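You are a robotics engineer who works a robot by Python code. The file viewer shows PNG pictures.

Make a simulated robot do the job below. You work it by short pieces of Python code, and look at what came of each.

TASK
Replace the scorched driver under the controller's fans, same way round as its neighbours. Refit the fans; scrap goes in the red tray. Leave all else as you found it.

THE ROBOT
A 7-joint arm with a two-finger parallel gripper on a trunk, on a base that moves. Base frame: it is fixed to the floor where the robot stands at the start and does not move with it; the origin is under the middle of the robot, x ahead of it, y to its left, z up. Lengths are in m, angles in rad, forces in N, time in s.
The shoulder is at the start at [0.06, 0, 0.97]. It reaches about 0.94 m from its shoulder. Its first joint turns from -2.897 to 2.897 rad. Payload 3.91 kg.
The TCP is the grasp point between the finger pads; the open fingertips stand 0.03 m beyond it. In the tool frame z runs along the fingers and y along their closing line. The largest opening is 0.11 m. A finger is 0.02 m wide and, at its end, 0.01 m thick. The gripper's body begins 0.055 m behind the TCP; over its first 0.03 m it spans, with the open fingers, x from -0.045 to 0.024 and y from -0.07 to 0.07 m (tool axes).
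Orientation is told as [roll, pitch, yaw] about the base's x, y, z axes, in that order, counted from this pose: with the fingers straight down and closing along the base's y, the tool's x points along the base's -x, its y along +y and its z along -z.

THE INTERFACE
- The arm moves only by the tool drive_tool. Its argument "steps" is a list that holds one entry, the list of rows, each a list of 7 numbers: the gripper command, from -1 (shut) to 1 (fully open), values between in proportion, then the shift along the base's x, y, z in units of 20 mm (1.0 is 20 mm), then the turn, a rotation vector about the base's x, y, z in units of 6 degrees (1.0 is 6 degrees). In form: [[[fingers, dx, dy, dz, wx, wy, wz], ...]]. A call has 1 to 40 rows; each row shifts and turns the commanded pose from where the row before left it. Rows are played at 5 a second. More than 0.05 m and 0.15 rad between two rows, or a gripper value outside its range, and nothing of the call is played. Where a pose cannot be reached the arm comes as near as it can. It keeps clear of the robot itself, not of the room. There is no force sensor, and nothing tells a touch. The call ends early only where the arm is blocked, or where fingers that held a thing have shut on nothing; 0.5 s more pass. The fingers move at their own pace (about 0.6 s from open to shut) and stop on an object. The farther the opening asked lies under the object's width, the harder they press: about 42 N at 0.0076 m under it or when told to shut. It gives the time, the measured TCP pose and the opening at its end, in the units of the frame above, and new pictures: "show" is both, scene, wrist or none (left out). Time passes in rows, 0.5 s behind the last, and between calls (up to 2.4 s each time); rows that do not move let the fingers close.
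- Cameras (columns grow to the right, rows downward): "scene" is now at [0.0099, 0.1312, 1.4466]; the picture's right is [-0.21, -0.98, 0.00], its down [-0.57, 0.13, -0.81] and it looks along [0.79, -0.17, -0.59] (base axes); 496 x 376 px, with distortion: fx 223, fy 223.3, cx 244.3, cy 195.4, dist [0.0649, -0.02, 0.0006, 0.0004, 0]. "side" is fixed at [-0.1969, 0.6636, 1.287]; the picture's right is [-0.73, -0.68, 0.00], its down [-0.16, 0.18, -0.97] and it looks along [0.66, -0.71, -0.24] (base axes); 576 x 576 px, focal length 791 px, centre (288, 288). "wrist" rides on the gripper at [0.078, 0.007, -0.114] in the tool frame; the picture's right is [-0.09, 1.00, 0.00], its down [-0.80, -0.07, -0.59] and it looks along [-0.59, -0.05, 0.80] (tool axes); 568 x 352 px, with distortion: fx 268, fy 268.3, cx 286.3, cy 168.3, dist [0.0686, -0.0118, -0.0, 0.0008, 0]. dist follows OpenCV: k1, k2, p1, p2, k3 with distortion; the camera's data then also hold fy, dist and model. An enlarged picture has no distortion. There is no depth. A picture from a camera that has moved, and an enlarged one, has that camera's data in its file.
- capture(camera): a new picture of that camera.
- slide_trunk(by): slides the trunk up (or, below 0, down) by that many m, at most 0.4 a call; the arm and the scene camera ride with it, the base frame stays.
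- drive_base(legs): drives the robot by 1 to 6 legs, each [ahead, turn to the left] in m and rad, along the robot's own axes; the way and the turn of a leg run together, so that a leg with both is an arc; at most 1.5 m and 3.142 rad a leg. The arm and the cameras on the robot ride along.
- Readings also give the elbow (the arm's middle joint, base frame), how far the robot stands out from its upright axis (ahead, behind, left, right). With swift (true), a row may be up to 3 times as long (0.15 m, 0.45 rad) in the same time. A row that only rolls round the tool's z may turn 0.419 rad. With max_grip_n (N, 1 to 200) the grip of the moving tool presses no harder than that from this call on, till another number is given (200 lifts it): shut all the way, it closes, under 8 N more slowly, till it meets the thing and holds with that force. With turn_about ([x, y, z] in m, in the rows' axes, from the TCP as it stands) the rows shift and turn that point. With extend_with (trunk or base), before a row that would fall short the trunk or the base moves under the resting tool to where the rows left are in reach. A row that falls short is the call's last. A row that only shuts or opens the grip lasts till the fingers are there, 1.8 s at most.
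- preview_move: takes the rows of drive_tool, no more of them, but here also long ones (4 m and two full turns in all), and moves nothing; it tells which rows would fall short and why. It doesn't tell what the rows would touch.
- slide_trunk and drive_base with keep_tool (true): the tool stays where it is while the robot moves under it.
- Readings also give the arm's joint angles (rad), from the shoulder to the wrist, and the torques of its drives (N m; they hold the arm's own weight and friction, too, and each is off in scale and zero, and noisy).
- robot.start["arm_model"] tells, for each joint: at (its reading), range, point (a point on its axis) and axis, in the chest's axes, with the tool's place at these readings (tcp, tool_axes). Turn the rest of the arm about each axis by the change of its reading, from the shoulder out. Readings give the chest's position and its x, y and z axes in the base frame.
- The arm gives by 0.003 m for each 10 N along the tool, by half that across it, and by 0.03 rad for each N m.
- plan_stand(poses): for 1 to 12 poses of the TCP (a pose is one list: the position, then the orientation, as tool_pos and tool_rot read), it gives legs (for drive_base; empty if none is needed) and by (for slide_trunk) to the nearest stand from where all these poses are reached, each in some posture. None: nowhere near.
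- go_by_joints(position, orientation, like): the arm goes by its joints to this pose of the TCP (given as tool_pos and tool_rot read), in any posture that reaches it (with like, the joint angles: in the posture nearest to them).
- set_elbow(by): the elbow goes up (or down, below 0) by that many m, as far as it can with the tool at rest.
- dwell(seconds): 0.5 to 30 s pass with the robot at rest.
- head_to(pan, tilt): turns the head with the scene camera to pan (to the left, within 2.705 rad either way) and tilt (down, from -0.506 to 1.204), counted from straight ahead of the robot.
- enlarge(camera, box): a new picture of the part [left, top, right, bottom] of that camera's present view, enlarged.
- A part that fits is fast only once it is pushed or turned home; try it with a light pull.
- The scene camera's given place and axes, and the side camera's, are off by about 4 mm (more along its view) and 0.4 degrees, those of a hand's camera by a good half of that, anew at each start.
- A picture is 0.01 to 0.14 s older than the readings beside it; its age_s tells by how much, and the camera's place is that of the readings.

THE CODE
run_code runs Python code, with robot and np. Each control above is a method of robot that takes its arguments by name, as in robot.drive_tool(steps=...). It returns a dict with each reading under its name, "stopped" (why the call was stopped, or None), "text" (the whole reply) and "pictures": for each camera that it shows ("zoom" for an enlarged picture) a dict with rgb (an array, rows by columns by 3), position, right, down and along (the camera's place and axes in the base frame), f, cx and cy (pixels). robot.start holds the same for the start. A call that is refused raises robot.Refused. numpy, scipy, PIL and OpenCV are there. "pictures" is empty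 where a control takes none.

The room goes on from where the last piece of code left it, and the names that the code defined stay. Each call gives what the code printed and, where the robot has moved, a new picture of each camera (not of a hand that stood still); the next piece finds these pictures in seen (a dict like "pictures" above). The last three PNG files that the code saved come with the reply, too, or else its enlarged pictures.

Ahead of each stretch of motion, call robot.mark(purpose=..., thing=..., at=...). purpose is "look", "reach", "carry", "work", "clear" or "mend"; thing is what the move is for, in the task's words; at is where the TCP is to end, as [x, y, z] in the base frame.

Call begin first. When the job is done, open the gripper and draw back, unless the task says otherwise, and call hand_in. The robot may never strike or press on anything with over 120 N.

Request:
begin()

```text
The code runs in /workdir/runs/start0.
time_s: 0.0
tool_pos: [0.2694, -0.228, 1.0875]
tool_rot: [0.001, 0.001, -0.001]
grip_width: 0.1101
joint angles: [-0.021, -0.276, -0.684, 2.042, -0.178, 1.319, -0.599]
joint torques: [0.32, -1.6, 1.56, -7.25, -0.15, 0.05, 0.12]
elbow: [-0.0151, -0.0269, 1.3384]
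trunk travel left (down, up): [-0.415, 0.195]
robot x, y, heading: [-0.0033, -0.0008, 0.0]
stands out: [0.323, 0.25, 0.258, 0.297]
chest position: [0.0006, -0.0003, 0.9701]
chest axes: [[1.0, 0.0, 0.0], [0.0, 1.0, 0.0], [0.0, 0.0, 1.0]]
head pan, tilt: [-0.215, 0.63]
at 0 s; pictures: scene, wrist, side
```

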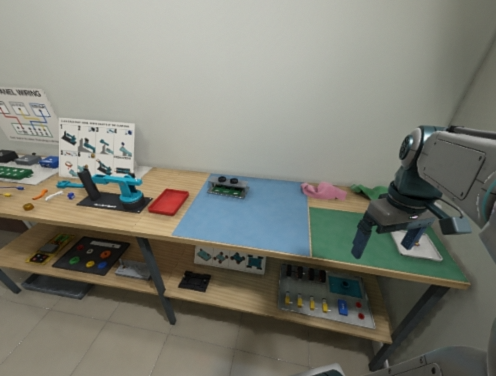

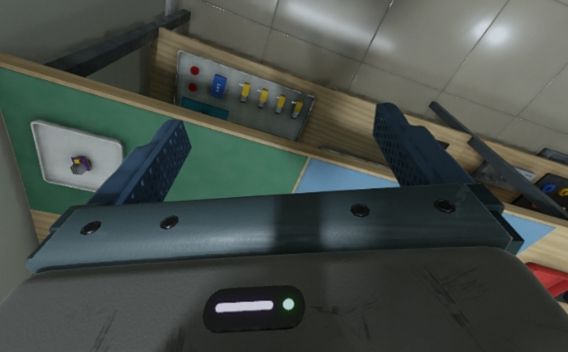

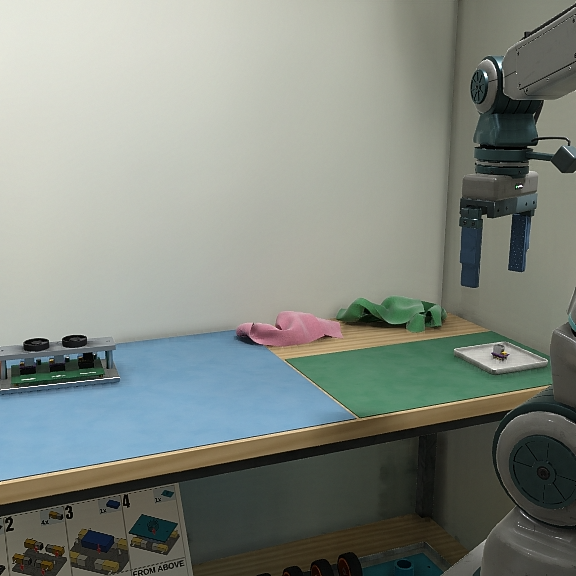

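```python
from PIL import Image
import json
print(robot.start.keys())
print(robot.start['arm_model'])
def save(p,name,scale=1):
    im=Image.fromarray(np.asarray(p['rgb']).astype(np.uint8))
    if scale!=1: im=im.resize((int(im.width*scale),int(im.height*scale)),Image.LANCZOS)
    im.save(name)
def zoom(cam,box,name=None):
    r=robot.enlarge(camera=cam,box=box)
    p=r['pictures']['zoom']
    if name: save(p,name)
    return p
z1=zoom('side',[0,310,130,410],'z1.png')
z2=zoom('scene',[195,160,265,210],'z2.png')
z3=zoom('side',[450,315,550,390],'z3.png')
print({k:v for k,v in z1.items() if k!='rgb'}, z1['rgb'].shape)
print({k:v for k,v in robot.start['pictures']['scene'].items() if k!='rgb'})
```

```text
dict_keys(['stopped', 'text', 'time_s', 'tool_pos', 'tool_rot', 'grip_width', 'joint angles', 'joint torques', 'elbow', 'trunk travel left (down, up)', 'robot x, y, heading', 'stands out', 'chest position', 'chest axes', 'head pan, tilt', 'pictures', 'arm_model'])
{'at': [-0.02164, -0.27594, -0.68417, 2.04273, -0.17872, 1.3186, -0.59847], 'range': [[-2.86234, 2.86234], [-1.46608, 2.05949], [-2.56563, 2.56563], [0.03491, 2.56563], [-2.86234, 2.86234], [-2.00713, 2.00713], [-3.00197, 3.00197]], 'point': [[0.06, 0.0, -0.1599], [0.06, 0.0, 0.0001], [0.029, -0.0007, 0.1098], [-0.0148, -0.0255, 0.3737], [0.0787, -0.0974, 0.3818], [0.2691, -0.2273, 0.3224], [0.2691, -0.2273, 0.2524]], 'axis': [[0.0, 0.0, -1.0], [-0.0216, 0.9998, 0.0], [-0.2723, -0.0059, 0.9622], [0.5912, 0.788, 0.1721], [0.8, -0.5457, -0.2495], [0.5635, 0.8261, 0.0001], [0.0, 0.0, -1.0]], 'slides': [False, False, False, False, False, False, False], 'tcp': [0.2691, -0.2273, 0.1174], 'tool_axes': [[-1.0, 0.0001, 0.0], [0.0001, 1.0, 0.0], [0.0, 0.0, -1.0]]}
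{'position': array([-0.1969,  0.6636,  1.287 ]), 'right': array([-0.7346, -0.6785,  0.    ]), 'down': array([-0.1631,  0.1766, -0.9707]), 'along': array([ 0.6586, -0.7131, -0.2404]), 'f': 3506.0, 'cx': 1276.1, 'cy': -31.0, 'age_s': 0.114} (576, 576, 3)
{'position': array([0.0099, 0.1312, 1.4466]), 'right': array([-0.2132, -0.977 ,  0.    ]), 'down': array([-0.575 ,  0.1255, -0.8085]), 'along': array([ 0.7899, -0.1724, -0.5885]), 'f': 223.0, 'cx': 244.3, 'cy': 195.4, 'fy': 223.3, 'dist': array([ 0.0649, -0.02  ,  0.0006,  0.0004,  0.    ]), 'model': 'radial', 'age_s': 0.028}
at 0 s; pictures: z1.png, z2.png, z3.png
```

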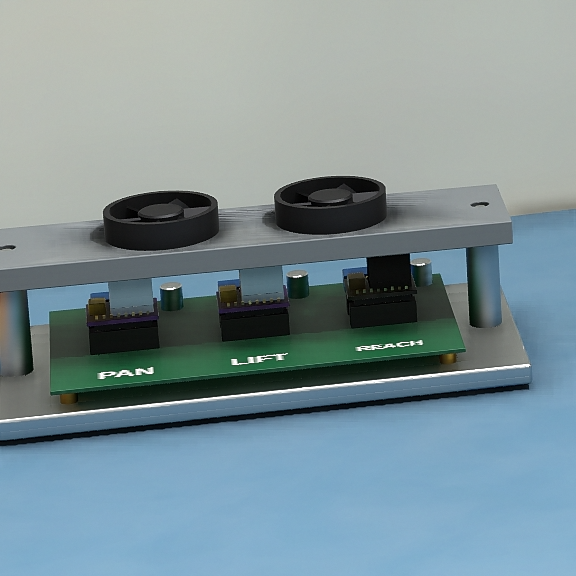

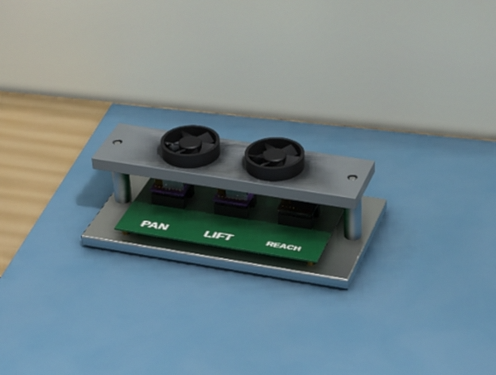

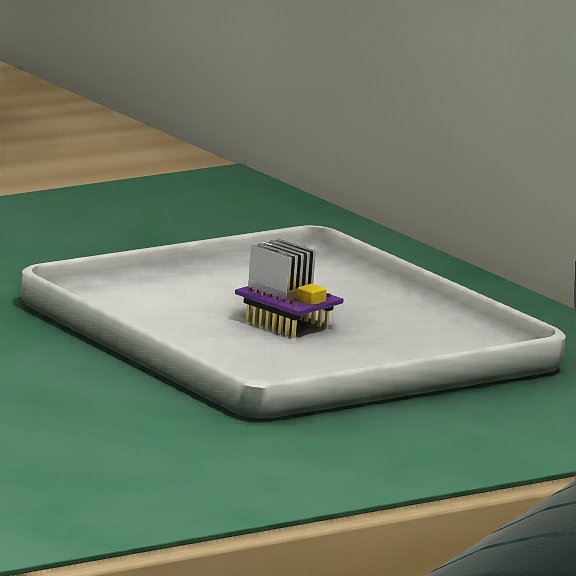

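```python
z4=zoom('side',[60,325,130,395],'z4.png')
z5=zoom('side',[0,325,70,395],'z5.png')
z6=zoom('scene',[203,167,255,205],'z6.png')
for z in (z4,z5,z6): print(z['rgb'].shape,z['f'],z['cx'],z['cy'])
```

```text
(576, 576, 3) 6511.1 1876.1 -304.5
(576, 576, 3) 6511.1 2369.8 -304.5
(375, 496, 3) 2129.8 393.8 276.9
at 0 s; pictures: z4.png, z5.png, z6.png
```

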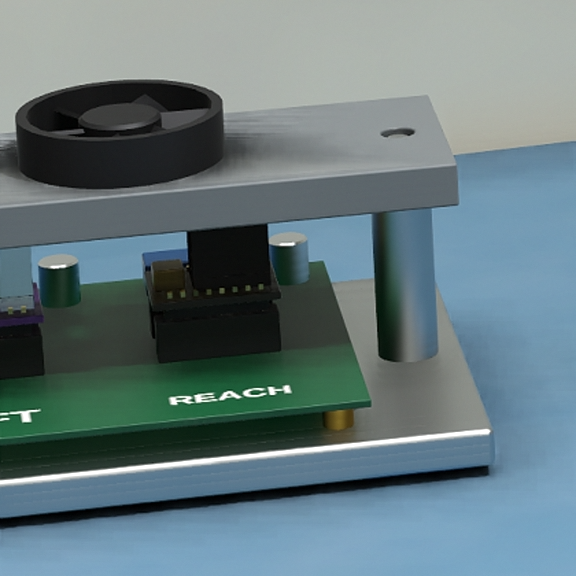

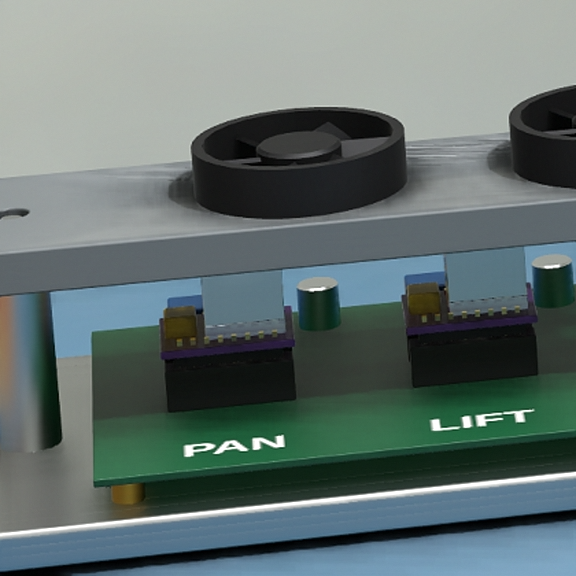

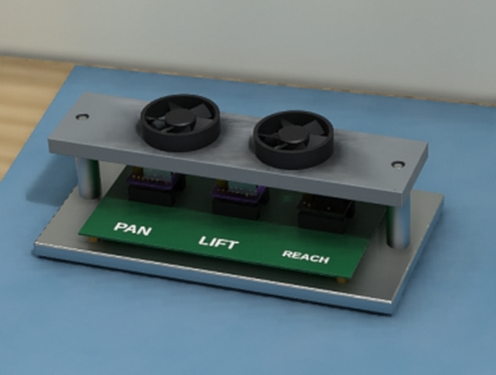

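```python
z7=zoom('wrist',[40,135,120,190],'z7.png')
z8=zoom('scene',[130,150,330,290],'z8.png')
z9=zoom('side',[480,332,520,372],'z9.png')
for z in (z7,z8,z9): print(z['rgb'].shape,z['f'],z['cx'],z['cy'])
```

```text
(351, 568, 3) 1751.1 1585.7 212.4
(375, 496, 3) 560.4 282.7 127.0
(576, 576, 3) 11394.3 -2764.8 -633.6
at 0 s; pictures: z7.png, z8.png, z9.png
```

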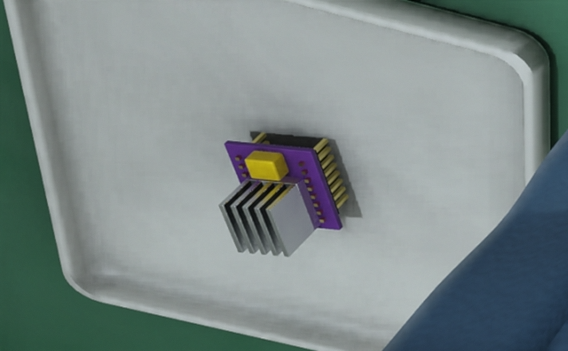

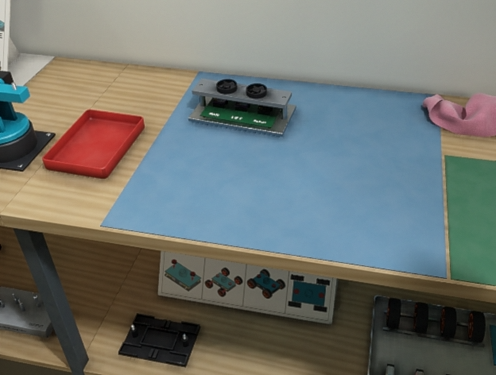

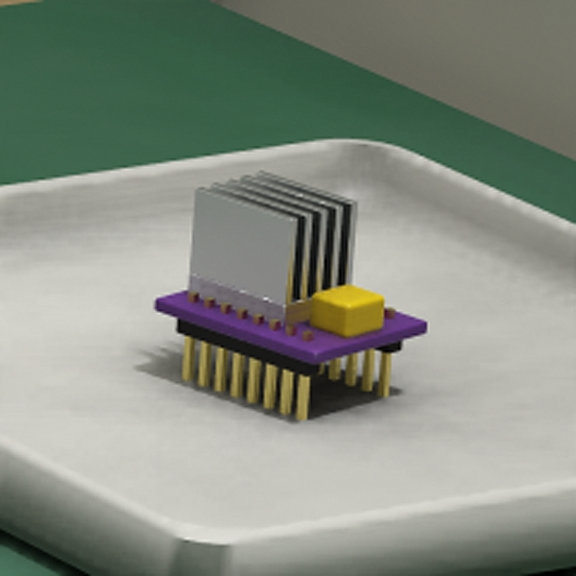

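```python
import cv2
np.set_printoptions(precision=4,suppress=True)
def ray(p,u,v):
    f=p['f']; fy=p.get('fy',f)
    if 'dist' in p and p['dist'] is not None:
        K=np.array([[f,0,p['cx']],[0,fy,p['cy']],[0,0,1.]])
        x,y=cv2.undistortPoints(np.array([[[u,v]]],float),K,np.array(p['dist'],float))[0,0]
    else:
        x=(u-p['cx'])/f; y=(v-p['cy'])/fy
    d=np.array(p['along'])+x*np.array(p['right'])+y*np.array(p['down'])
    return np.array(p['position'],float),d/np.linalg.norm(d)
def proj(p,X):
    X=np.atleast_2d(X)-np.array(p['position'])
    z=X@np.array(p['along']); x=X@np.array(p['right'])/z; y=X@np.array(p['down'])/z
    if 'dist' in p and p['dist'] is not None:
        k1,k2,p1,p2,k3=p['dist']; r2=x*x+y*y; k=1+k1*r2+k2*r2**2+k3*r2**3
        x,y=x*k+2*p1*x*y+p2*(r2+2*x*x), y*k+p1*(r2+2*y*y)+2*p2*x*y
    return np.c_[p['f']*x+p['cx'],p.get('fy',p['f'])*y+p['cy']]
def tri(*obs):
    A=np.zeros((3,3));b=np.zeros(3);R=[]
    for p,u,v in obs:
        o,d=ray(p,u,v);M=np.eye(3)-np.outer(d,d);A+=M;b+=M@o;R.append((o,M))
    X=np.linalg.solve(A,b)
    return X,[round(float(np.linalg.norm(M@(X-o))),4) for o,M in R]
def onz(p,u,v,z):
    o,d=ray(p,u,v);return o+d*(z-o[2])/d[2]
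print('holeR',tri((z4,398,133),(z6,398,164)))
print('holeL',tri((z5,9,213),(z6,82,117)))
print('FRtop',tri((z4,457,168),(z6,417,184)))
print('BRtop',tri((z4,428,96),(z6,428,143)))
print('fanR',tri((z4,120,117),(z6,293,132)))
print('fanL',tri((z5,299,145),(z6,180,115)))
print('baseFR top',tri((z4,493,431),(z6,392,304)))
print('pcbFR',tri((z4,370,402),(z6,352,277)))
print('pcbFL',tri((z5,94,483),(z6,79,232)))
print('yellow top',tri((z9,348,295),(z7,265,160)))
print('pcb corner',tri((z9,427,322),(z7,225,142)), tri((z9,318,350),(z7,314,149)), tri((z9,156,299),(z7,341,228)))
```

```text
holeR (array([ 0.8649, -0.0544,  0.8836]), [0.0055, 0.0055])
holeL (array([0.9435, 0.0924, 0.8836]), [0.0068, 0.0068])
FRtop (array([ 0.8562, -0.0619,  0.8764]), [0.0055, 0.0055])
BRtop (array([ 0.8808, -0.0729,  0.8835]), [0.0057, 0.0057])
fanR (array([ 0.8909, -0.0074,  0.8922]), [0.0054, 0.0054])
fanL (array([0.9192, 0.0448, 0.8922]), [0.0058, 0.0058])
baseFR top (array([ 0.817 , -0.0406,  0.8358]), [0.0059, 0.0059])
pcbFR (array([ 0.8349, -0.0247,  0.8416]), [0.0059, 0.0059])
pcbFL (array([0.9019, 0.1014, 0.842 ]), [0.0064, 0.0064])
yellow top (array([ 0.418 , -0.5716,  0.8405]), [0.0058, 0.0058])
pcb corner (array([ 0.4143, -0.5842,  0.835 ]), [0.0051, 0.0051]) (array([ 0.4176, -0.5619,  0.8361]), [0.0048, 0.0048]) (array([ 0.4436, -0.5698,  0.8344]), [0.0049, 0.0049])
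at 0 s; pictures: none, as the robot has not moved
```

```python
S0=robot.start['pictures']['scene'];SD0=robot.start['pictures']['side'];W0=robot.start['pictures']['wrist']
save(S0,'s0.png',2.5)
zt=0.824
print('mat FR',tri((z8,447,278),(SD0,357,418)))
for n,(u,v) in dict(matFL=(100,226),matFR=(447,278),matBL=(199,72),matBR=(437,95),edgeL=(0,214),edgeR=(496,288)).items(): print(n,onz(z8,u,v,zt))
for n,(u,v) in dict(a=(43,160),b=(107,171),c=(144,118),d=(90,109)).items(): print('red',n,onz(z8,u,v,zt+0.02))
g=zoom('side',[440,160,570,300],'g.png')
g2=zoom('scene',[330,170,450,280],'g2.png')
```

```text
mat FR (array([ 0.4556, -0.196 ,  0.8241]), [0.0035, 0.0035])
matFL [0.6551 0.2745 0.824 ]
matFR [ 0.4519 -0.197   0.824 ]
matBL [1.0838 0.0838 0.824 ]
matBR [ 0.887  -0.3838  0.824 ]
edgeL [0.7146 0.4276 0.824 ]
edgeR [ 0.4222 -0.2543  0.824 ]
red a [0.8125 0.3708 0.844 ]
red b [0.76   0.2641 0.844 ]
red c [0.9019 0.2018 0.844 ]
red d [0.9544 0.3021 0.844 ]
at 0 s; pictures: s0.png, g.png, g2.png
```

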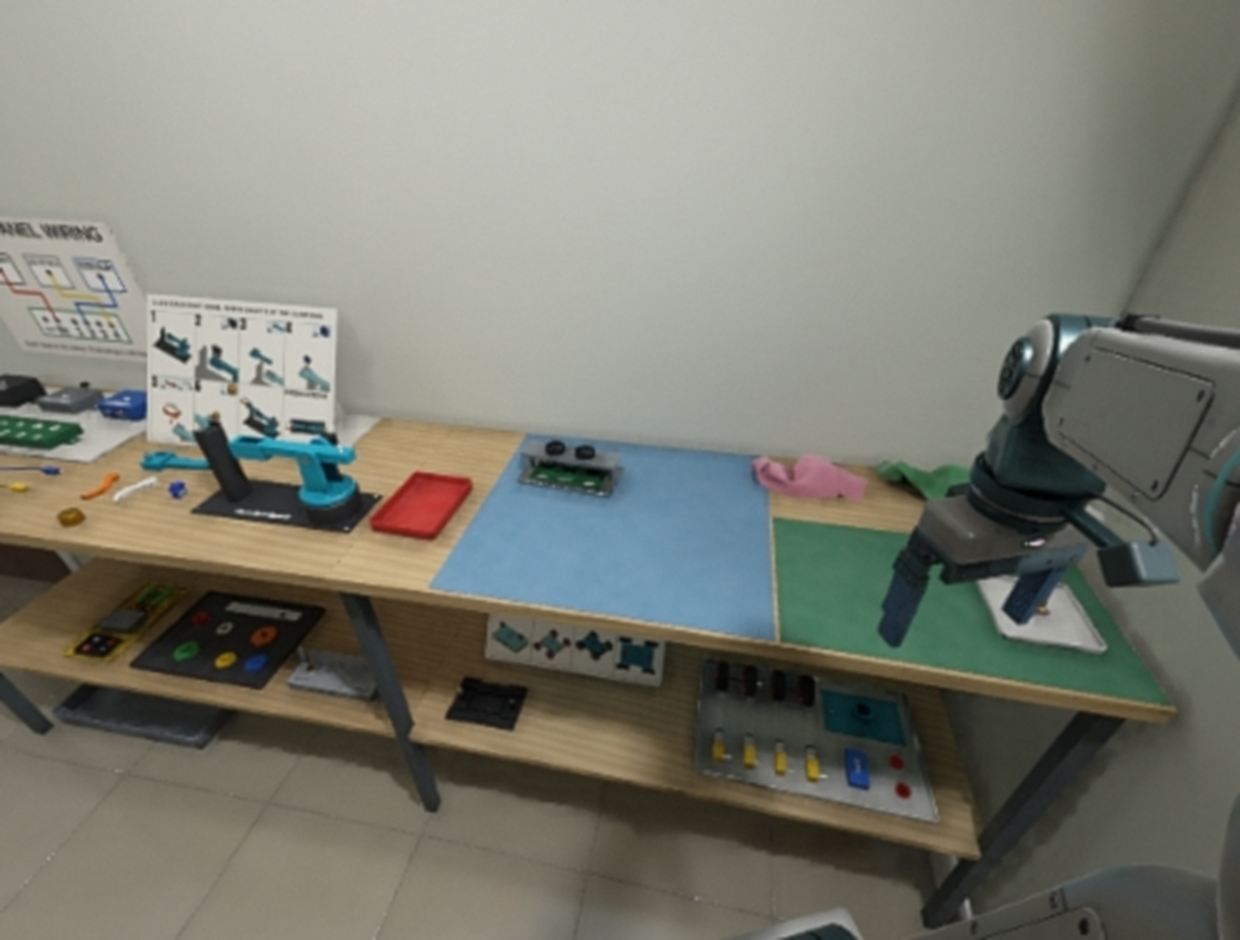

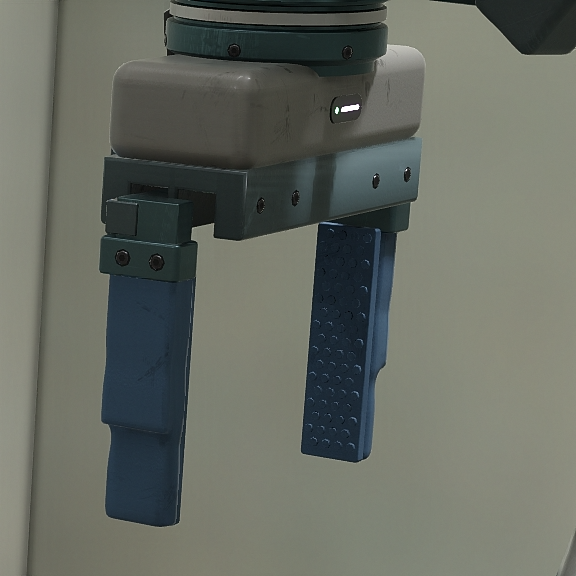

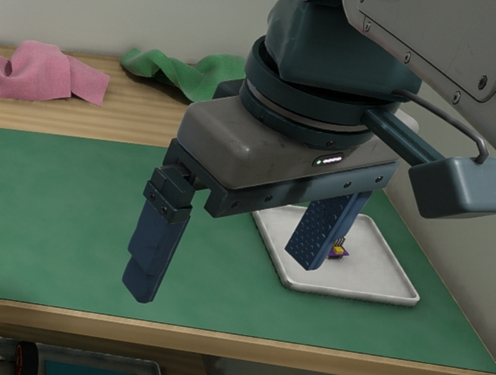

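```python
n=np.array([0.918,-0.396,0]);t=np.array([0.396,0.918,0])
X=tri((S0,977/2.5,853/2.5),(W0,160,28));print('shelf corner',X,X[0]@n,X[0]@t)
print('leg foot',onz(S0,432/2.5,810/2.5,0),onz(S0,432/2.5,810/2.5,0)@n,onz(S0,432/2.5,810/2.5,0)@t)
print('leg foot',onz(S0,930/2.5,928/2.5,0),onz(S0,930/2.5,928/2.5,0)@n,onz(S0,930/2.5,928/2.5,0)@t)
for z in (0.2,0.3,0.75): print(z,onz(S0,848/2.5,910/2.5,z))
Y=np.radians(-118.2)
poses=[[0.905,0.019,0.90,0,0,Y],[0.905,0.019,1.0,0,0,Y],[0.85,0.28,0.88,0,0,Y+0.5],[0.85,0.28,0.96,0,0,Y+0.5],[0.428,-0.573,0.87,0,0,-0.3],[0.428,-0.573,0.98,0,0,-0.3]]
print(robot.plan_stand(poses=poses)['text'])
zoom('scene',[250,290,420,376],'a.png');zoom('side',[400,400,576,576],'b.png')
```

```text
shelf corner (array([ 0.3045, -0.5858,  0.3433]), [0.0026, 0.0026]) 0.5115002768628649 -0.4171660462313433
leg foot [0.7497 0.4145 0.    ] 0.5240653810681113 0.6773756621627626
leg foot [ 0.2984 -0.6098  0.    ] 0.5153975169384399 -0.44164431456979397
0.2 [ 0.3106 -0.3791  0.2   ]
0.3 [ 0.2865 -0.3382  0.3   ]
0.75 [ 0.1779 -0.154   0.75  ]
legs: [[0.3, 0.0], [0.0, -0.262]]
by: 0.1
at 0 s; pictures: scene, wrist, side, a.png, b.png
```

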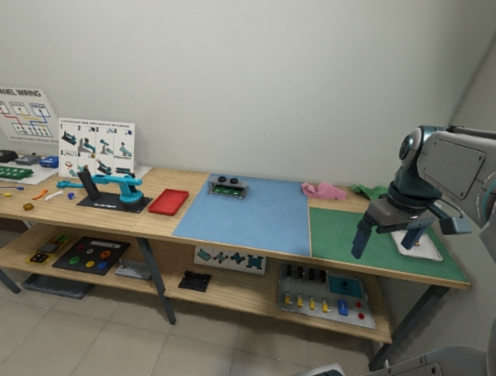

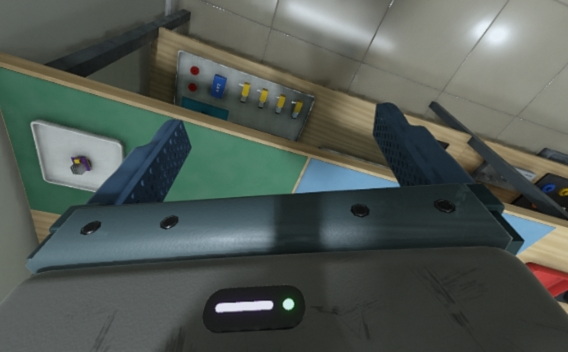

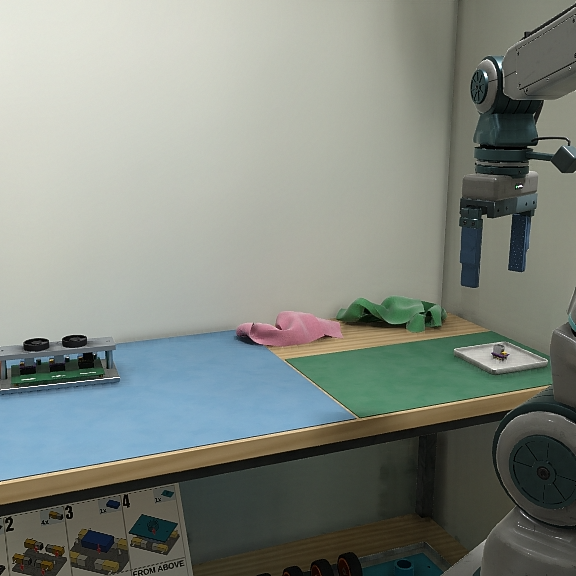

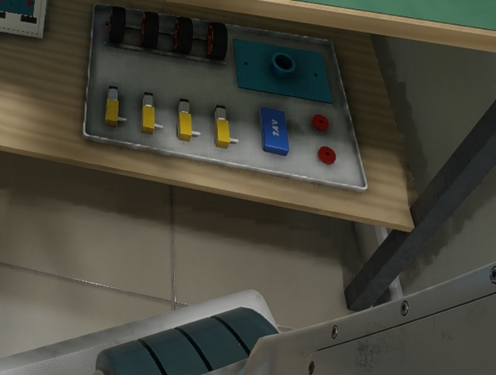

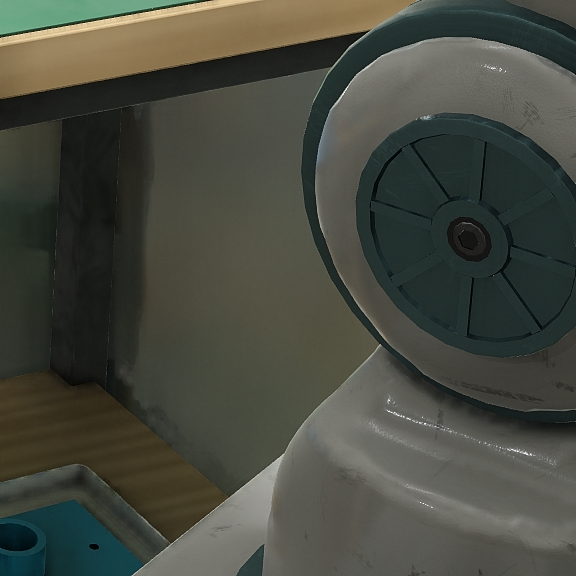

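```python
robot.mark(purpose='reach',thing="controller's fans",at=[0.373,-0.36,1.0875])
r=robot.drive_base(legs=[[0.21,-0.40]])
print(r['text'])
```

```text
time_s: 1.9
tool_pos: [0.3647, -0.3558, 1.0869]
tool_rot: [0.001, 0.0, -0.401]
grip_width: 0.1101
joint angles: [-0.021, -0.274, -0.686, 2.042, -0.178, 1.318, -0.6]
joint torques: [0.42, -1.52, 1.66, -6.99, -0.2, 0.02, 0.12]
elbow: [0.1842, -0.0624, 1.344]
trunk travel left (down, up): [-0.415, 0.195]
robot x, y, heading: [0.204, -0.0421, -0.397]
stands out: [0.323, 0.25, 0.258, 0.298]
chest position: [0.2064, -0.0414, 0.9695]
chest axes: [[0.9214, -0.3886, -0.0001], [0.3886, 0.9214, 0.0], [0.0001, -0.0001, 1.0]]
head pan, tilt: [-0.215, 0.63]
at 2 s; pictures: scene, wrist, side
```

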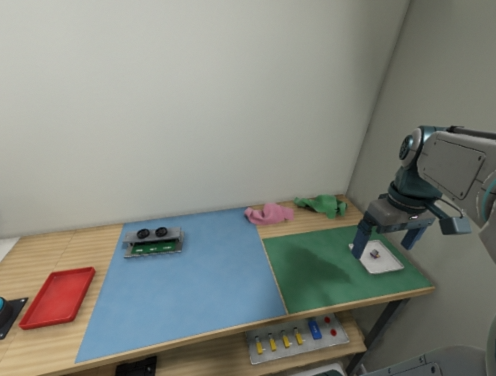

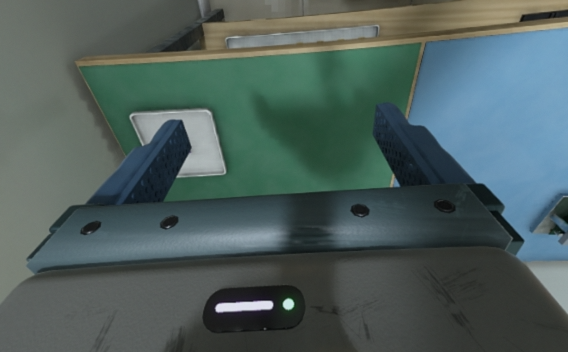

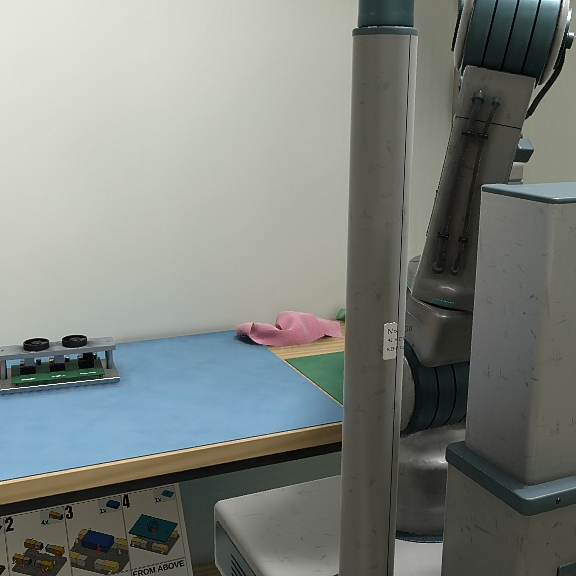

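```python
S1=seen['scene'];W1=seen['wrist'];R1=r
s1=zoom('scene',[115,215,190,270]);save(s1,'a.png',2)
s1b=zoom('scene',[350,235,404,275]);save(s1b,'b.png',2)
s1c=zoom('scene',[10,250,130,340]);save(s1c,'c.png',1)
print({k:v for k,v in s1.items() if k!='rgb'})
```

```text
{'position': array([0.2666, 0.0754, 1.4466]), 'right': array([-0.5761, -0.8173,  0.    ]), 'down': array([-0.4811,  0.3391, -0.8084]), 'along': array([ 0.6608, -0.4658, -0.5886]), 'f': 1511.9, 'cx': 860.5, 'cy': -127.3, 'age_s': 0.036}
at 2 s; pictures: a.png, b.png, c.png
```

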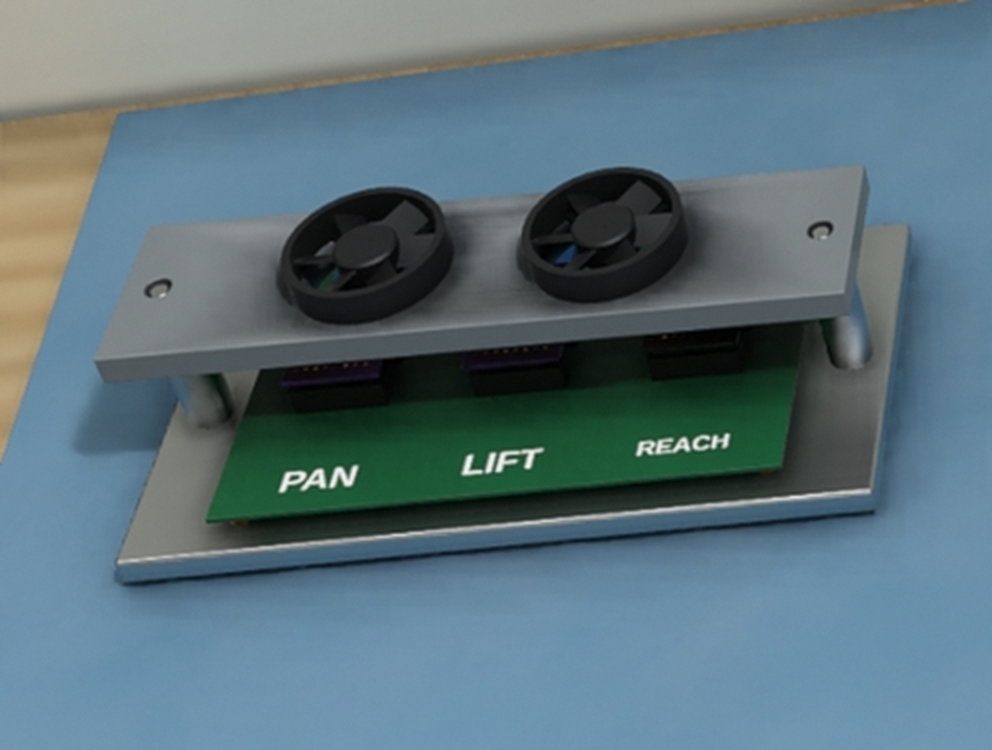

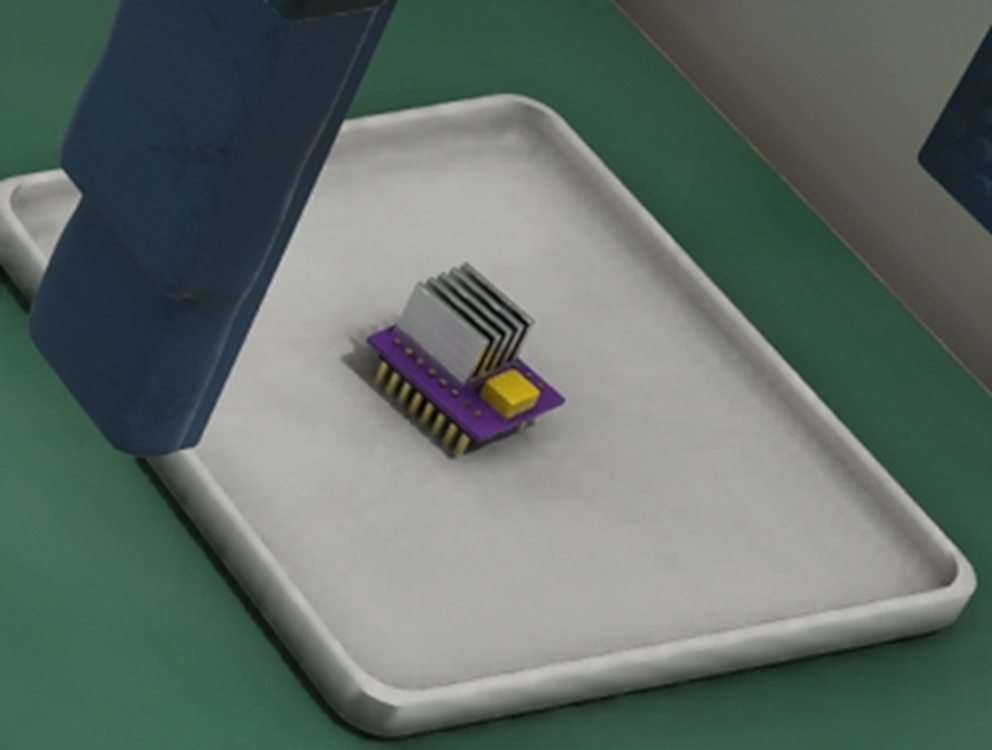

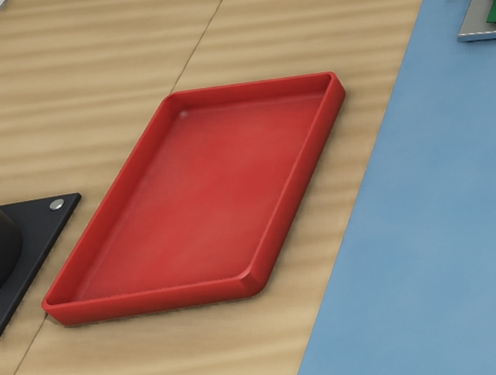

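```python
from scipy.spatial.transform import Rotation as Rot
def h(u,v,s=2): return ((u+0.5)/s-0.5,(v+0.5)/s-0.5)
print('holeR',tri((z4,398,133),(z6,398,164),(s1,*h(820,231))),tri((z6,398,164),(s1,*h(820,231))))
print('holeL',tri((z5,9,213),(z6,82,117),(s1,*h(158,288))),tri((z6,82,117),(s1,*h(158,288))))
c=[onz(s1,*h(*q),0.883) for q in [(95,360),(845,293),(864,166),(151,227)]]
print(np.array(c),[np.linalg.norm(c[i]-c[(i+1)%4]) for i in range(4)],np.mean(c,0))
d=c[0]-c[1]+c[3]-c[2];print(np.degrees(np.arctan2(d[1],d[0])))
R0=np.diag([-1.,1,-1])
def Rof(rot): return Rot.from_euler('xyz',rot)
def toolR(r): return Rof(r['tool_rot']).as_matrix()@R0
last=R1
cmd={'p':np.array(R1['tool_pos']),'R':Rof(R1['tool_rot']),'g':1.0}
def gw(w): return w/0.11*2-1
def rows_path(pts,Rend=None,g=None,step=0.04,astep=0.13,rot_span=(0,1),ease=True,blend=0.03,p0=None):
    P=[cmd['p'].copy() if p0 is None else p0]+[np.array(p,float) for p in pts]
    # round the corners
    Q=[P[0]]
    for i in range(1,len(P)-1):
        a,b,c_=P[i-1],P[i],P[i+1]
        la,lc=np.linalg.norm(a-b),np.linalg.norm(c_-b)
        A=b+(a-b)/la*min(blend,la*0.5);C=b+(c_-b)/lc*min(blend,lc*0.5)
        for s in np.linspace(0,1,10): Q.append((1-s)**2*A+2*s*(1-s)*b+s*s*C)
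    Q.append(P[-1]);Q=np.array(Q)
    L=np.r_[0,np.cumsum(np.linalg.norm(np.diff(Q,axis=0),axis=1))]
    rv=np.zeros(3) if Rend is None else (Rend*cmd['R'].inv()).as_rotvec()
    g=cmd['g'] if g is None else g
    for N in range(1,200):
        w=np.ones(N)
        if ease and N>=4: w[0]=w[-1]=0.35; w[1]=w[-2]=0.7
        s=np.r_[0,np.cumsum(w)]/w.sum()
        X=np.c_[[np.interp(s*L[-1],L,Q[:,k]) for k in range(3)]].T if L[-1]>0 else np.tile(Q[0],(N+1,1))
        a=np.clip((s-rot_span[0])/(rot_span[1]-rot_span[0]),0,1)
        dX=np.diff(X,axis=0);da=np.diff(a)
        if np.diff(s).max()*L[-1]<=step+1e-9 and da.max()*np.linalg.norm(rv)<=astep: break
    rows=[[float(g)]+list(map(float,dX[i]/0.02))+list(map(float,rv*da[i]/np.radians(6))) for i in range(N)]
    return rows
def play(rows,**kw):
    global last
    r=robot.drive_tool(steps=[rows],**kw)
    for row in rows:
        cmd['p']=cmd['p']+np.array(row[1:4])*0.02
        cmd['R']=Rot.from_rotvec(np.array(row[4:7])*np.radians(6))*cmd['R'];cmd['g']=row[0]
    last=r
    print('stopped',r['stopped'],'| pos',r['tool_pos'],'rot',r['tool_rot'],'w',r['grip_width'],'| cmd',cmd['p'],cmd['R'].as_euler('xyz'))
    print('   q',r['joint angles'],'tau',r['joint torques'],'chest',r['chest position'],'elbow',r['elbow'])
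    return r
def yawR(y): return Rof([0,0,y])
Y=np.radians(-118.0)
rows=rows_path([[0.80,-0.03,1.03],[0.903,0.021,0.985]],yawR(Y),g=gw(0.075))
print(len(rows));print(robot.preview_move(steps=[rows])['text'])
```

```text
holeR (array([ 0.8621, -0.0545,  0.8837]), [0.0071, 0.004, 0.0031]) (array([ 0.865 , -0.0575,  0.8776]), [0.0, 0.0])
holeL (array([0.9417, 0.0914, 0.8829]), [0.0087, 0.0049, 0.0039]) (array([0.9478, 0.0891, 0.8738]), [0.0, 0.0])
[[ 0.9202  0.1074  0.883 ]
 [ 0.8347 -0.0531  0.883 ]
 [ 0.8756 -0.0749  0.883 ]
 [ 0.9608  0.0853  0.883 ]] [np.float64(0.1818058776003028), np.float64(0.04631176684352098), np.float64(0.181509399297505), np.float64(0.04623320804448224)] [0.8978 0.0162 0.883 ]
61.96610705550415
19
every row is in reach
at 2 s; pictures: scene, wrist, side
```

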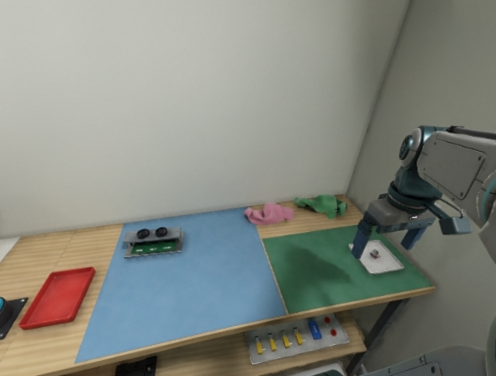

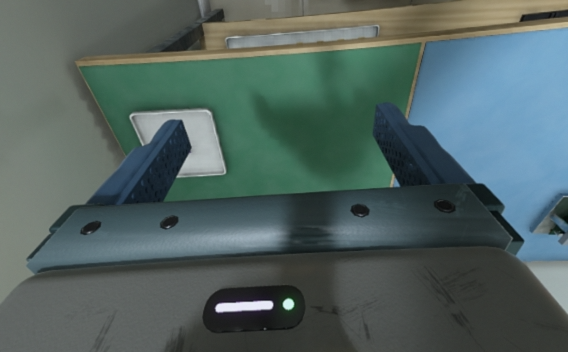

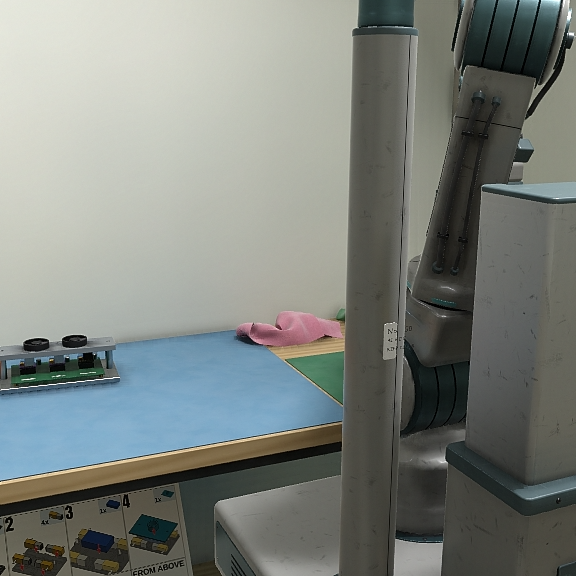

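```python
robot.mark(purpose='reach',thing="controller's fans",at=[0.903,0.019,0.90])
rows=rows_path([[0.86,-0.012,1.02],[0.903,0.019,0.98]],yawR(Y),g=gw(0.075),blend=0.06)
r=play(rows); RA=r
wA=robot.capture(camera='wrist')['pictures']['wrist'];save(wA,'a.png',2)
sdA=zoom('side',[0,250,150,400],'b.png')
scA=zoom('scene',[100,160,220,270],'c.png')
```

```text
stopped None | pos [0.9042, 0.0186, 0.9806] rot [-0.001, 0.005, -2.059] w 0.0749 | cmd [0.903 0.019 0.98 ] [ 0.      0.     -2.0595]
   q [-0.557, 0.791, -0.065, 0.96, 0.049, 1.389, 2.162] tau [0.64, -23.64, -0.27, -7.11, -0.12, -0.06, 0.07] chest [0.2063, -0.0412, 0.9695] elbow [0.553, -0.0178, 1.2103]
at 6 s; pictures: scene, wrist, side, a.png, b.png, c.png
```

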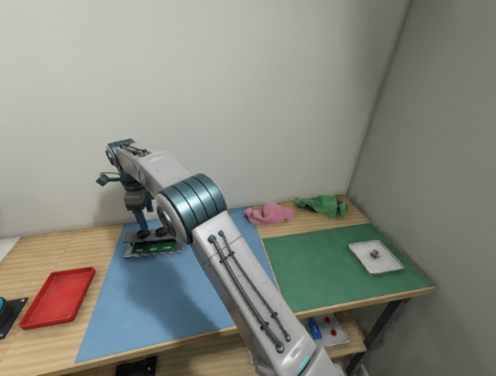

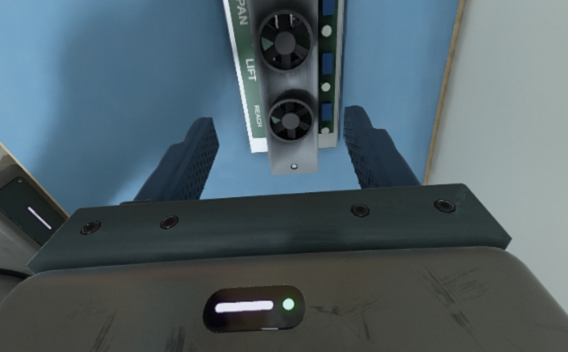

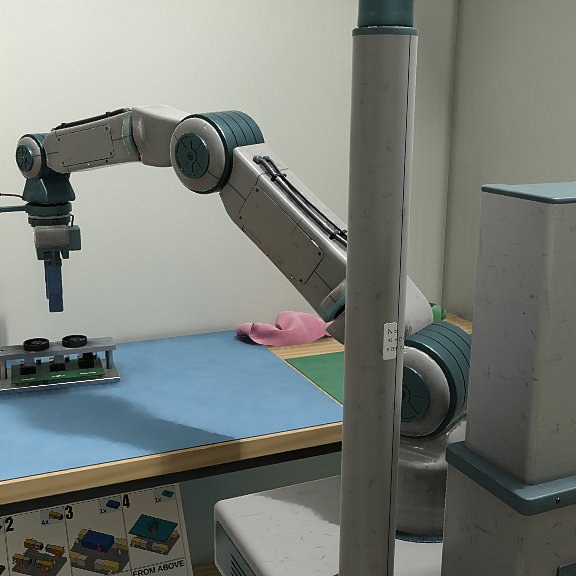

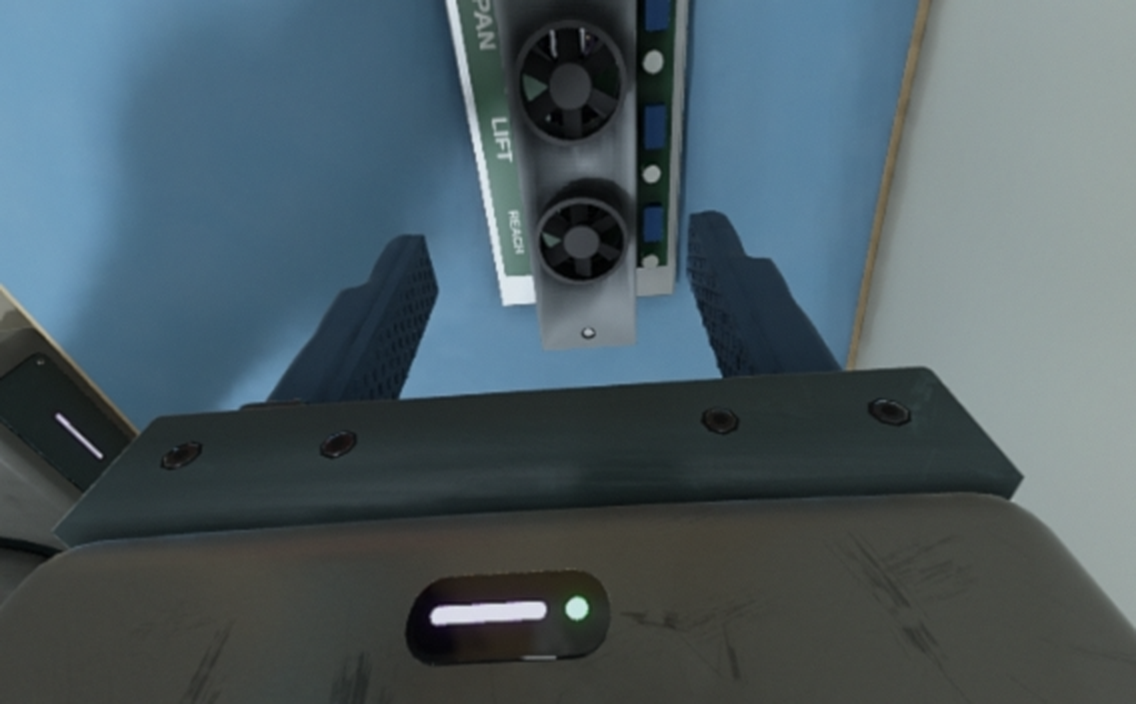

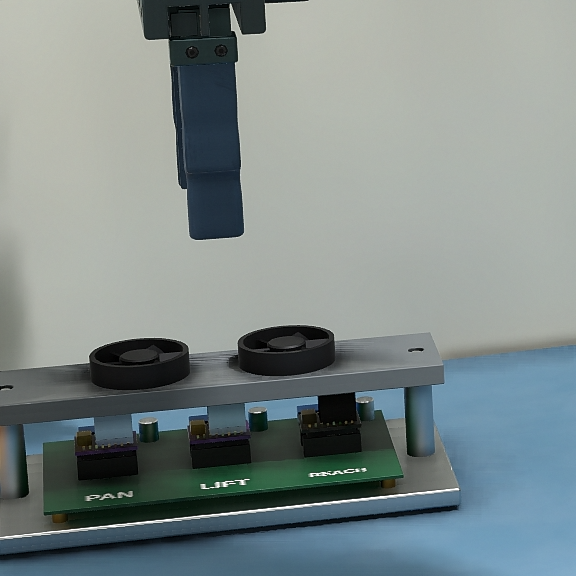

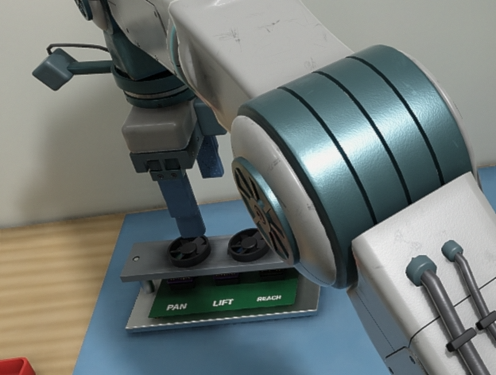

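```python
wA1=zoom('wrist',[235,90,355,180]);save(wA1,'a.png',2)
wA2=zoom('wrist',[180,60,390,190]);save(wA2,'b.png',2)
wA3=zoom('wrist',[220,0,360,90])
sdA1=zoom('side',[20,250,100,330]);save(sdA1,'c.png',1)
scA1=zoom('scene',[115,185,195,245])
def camtool(p,r):
    R=toolR(r);return R.T@(p['position']-np.array(r['tool_pos'])),R.T@p['right'],R.T@p['down'],R.T@p['along']
print(camtool(wA1,RA));print(camtool(W0,robot.start));print(camtool(W1,R1))
def T2B(r,X): return np.array(r['tool_pos'])+np.atleast_2d(X)@toolR(r).T
def B2T(r,X): return (np.atleast_2d(X)-np.array(r['tool_pos']))@toolR(r)
w=RA['grip_width']/2
tips=np.array([[sx*0.01,sy*(w+k),0.03] for sy in(-1,1) for k in (0,0.01) for sx in (1,-1)])
print(np.c_[tips,proj(sdA1,T2B(RA,tips)),proj(wA2,T2B(RA,tips))*2+0.5])
w=0.055
tips=np.array([[sx*0.01,sy*(w+k),0.03] for sy in(-1,1) for k in (0,0.01) for sx in (1,-1)])
print(np.c_[tips,proj(g,T2B(robot.start,tips)),proj(g2,T2B(robot.start,tips))])
```

```text
(array([ 0.0782,  0.0054, -0.1141]), array([-0.088 ,  0.9962, -0.0001]), array([-0.8005, -0.0707, -0.5951]), array([-0.5928, -0.0522,  0.8037]))
(array([ 0.0782,  0.0095, -0.1158]), array([-0.0877,  0.9961,  0.002 ]), array([-0.8012, -0.0694, -0.5943]), array([-0.5919, -0.0538,  0.8043]))
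(array([ 0.0765,  0.0094, -0.1147]), array([-0.0855,  0.9963,  0.0001]), array([-0.8006, -0.0686, -0.5953]), array([-0.593 , -0.051 ,  0.8035]))
[[   0.01     -0.0374    0.03    220.861   469.6541  237.276   324.8312]
 [  -0.01     -0.0374    0.03    316.8621  461.7463  275.9338  480.224 ]
 [   0.01     -0.0474    0.03    223.4637  481.6838  146.8347  332.1836]
 [  -0.01     -0.0474    0.03    320.1689  473.6537  191.6489  486.5913]
 [   0.01      0.0374    0.03    202.5361  384.9559  934.1146  268.1816]
 [  -0.01      0.0374    0.03    293.5727  377.8832  924.0488  431.2621]
 [   0.01      0.0474    0.03    200.2352  374.3213 1029.8286  260.4005]
 [  -0.01      0.0474    0.03    290.6476  367.3501 1012.8924  424.5504]]
[[  0.01    -0.055    0.03   365.2611 467.3681 305.3087 272.5361]
 [ -0.01    -0.055    0.03   307.2231 457.9926 282.0823 249.5215]
 [  0.01    -0.065    0.03   379.9071 462.2705 318.5614 269.9741]
 [ -0.01    -0.065    0.03   322.0788 453.0225 295.0057 247.1152]
 [  0.01     0.055    0.03   189.6867 528.4783 153.2329 301.935 ]
 [ -0.01     0.055    0.03   129.3348 517.5065 133.9816 277.0979]
 [  0.01     0.065    0.03   172.281  534.5365 138.8086 304.7234]
 [ -0.01     0.065    0.03   111.72   523.3997 119.953  279.71  ]]
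at 6 s; pictures: a.png, b.png, c.png
```

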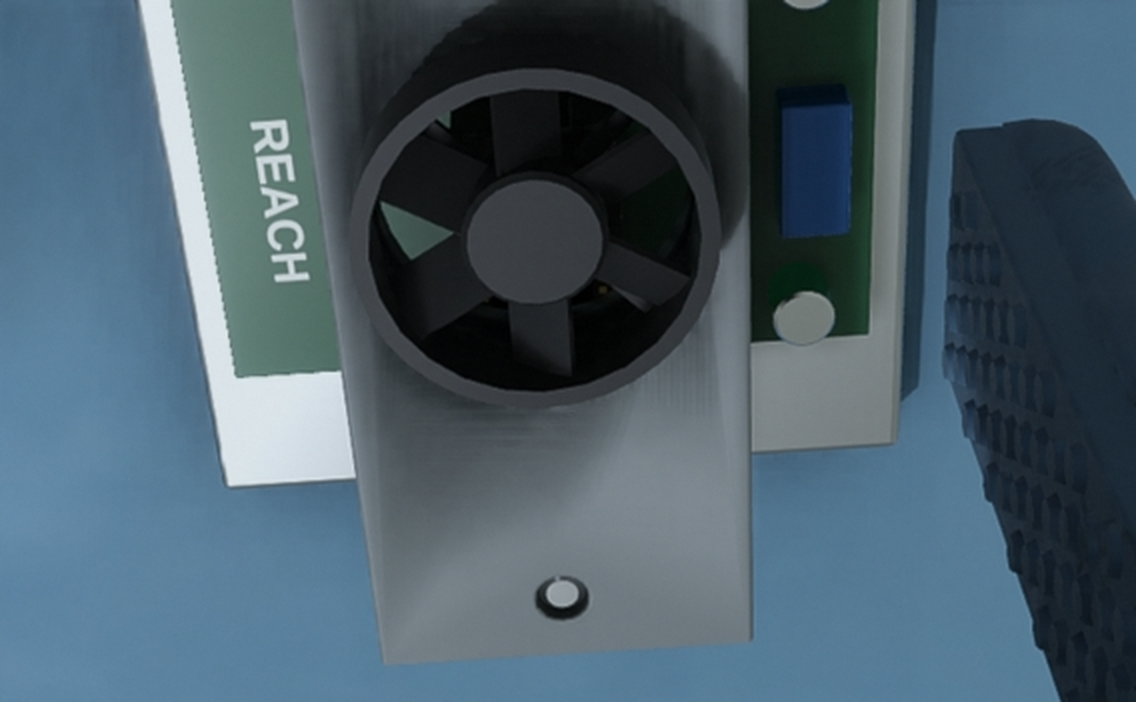

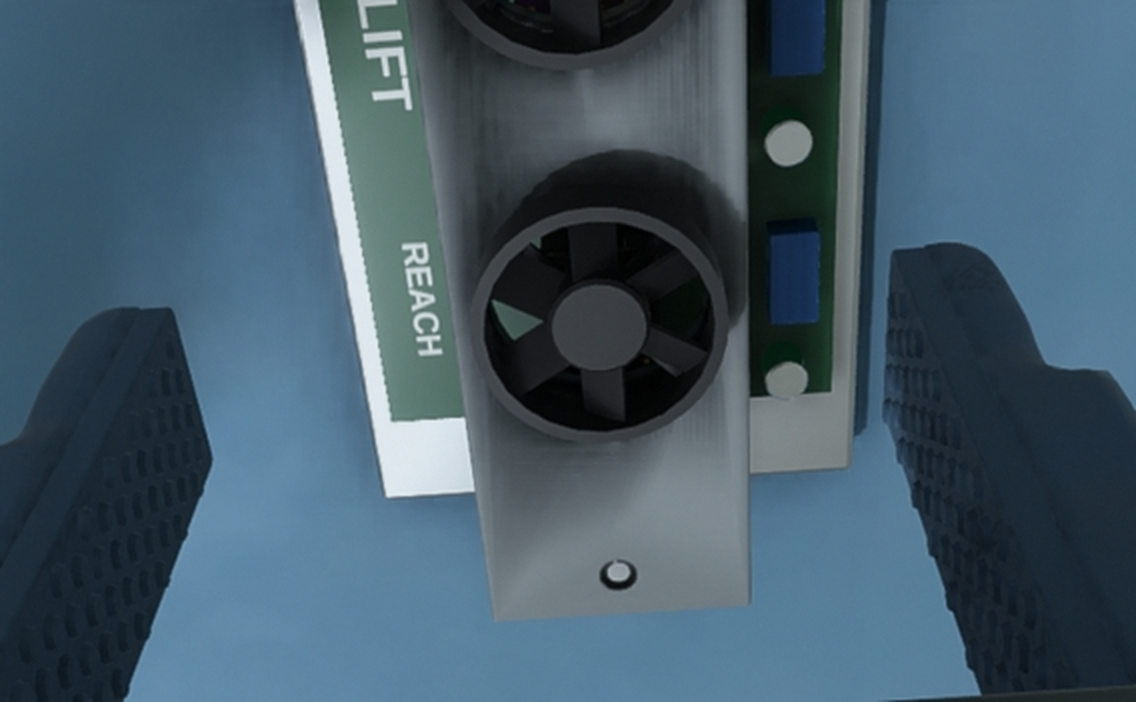

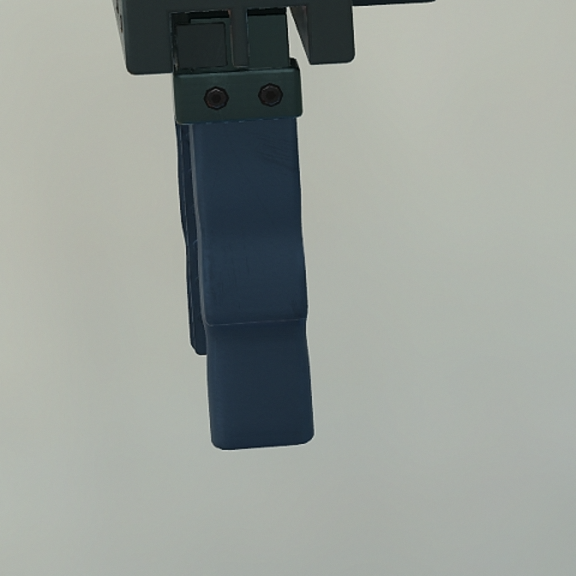

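```python
save(wA3,'a.png',2);save(z4,'b.png',2);save(z6,'c.png',2)
AM=robot.start['arm_model']
def fk(q,chestp,chestax):
    T=np.eye(4)
    for i in range(7):
        a=np.array(AM['axis'][i]);a/=np.linalg.norm(a);p=np.array(AM['point'][i])
        R=Rot.from_rotvec(a*(q[i]-AM['at'][i])).as_matrix()
        M=np.eye(4);M[:3,:3]=R;M[:3,3]=p-R@p;T=T@M
    C=np.array(chestax).T
    p=C@(T[:3,:3]@np.array(AM['tcp'])+T[:3,3])+np.array(chestp)
    R=C@T[:3,:3]@np.array(AM['tool_axes']).T
    return p,Rot.from_matrix(R@R0).as_euler('xyz')
for r_ in (robot.start,R1,RA): print(fk(r_['joint angles'],r_['chest position'],r_['chest axes']),r_['tool_pos'],r_['tool_rot'])
print(wA['position'],wA1['position'],wA3['position'],seen['wrist']['position'])
print(s1['position'],scA['position'],scA1['position'],s1['along'],scA1['along'])
```

```text
(array([ 0.2697, -0.2277,  1.0878]), array([ 0.0003, -0.0007, -0.0004])) [0.2694, -0.228, 1.0875] [0.001, 0.001, -0.001]
(array([ 0.3658, -0.356 ,  1.0866]), array([ 0.0003,  0.0006, -0.4004])) [0.3647, -0.3558, 1.0869] [0.001, 0.0, -0.401]
(array([0.9046, 0.0183, 0.9797]), array([ 0.001 ,  0.0031, -2.0585])) [0.9042, 0.0186, 0.9806] [-0.001, 0.005, -2.059]
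[0.9455 0.0846 1.0951] [0.9455 0.0846 1.0951] [0.9455 0.0846 1.0951] [0.9455 0.0846 1.0951]
[0.2666 0.0754 1.4466] [0.2665 0.0756 1.4466] [0.2665 0.0756 1.4466] [ 0.6608 -0.4658 -0.5886] [ 0.6608 -0.4658 -0.5885]
at 6 s; pictures: a.png, b.png, c.png
```

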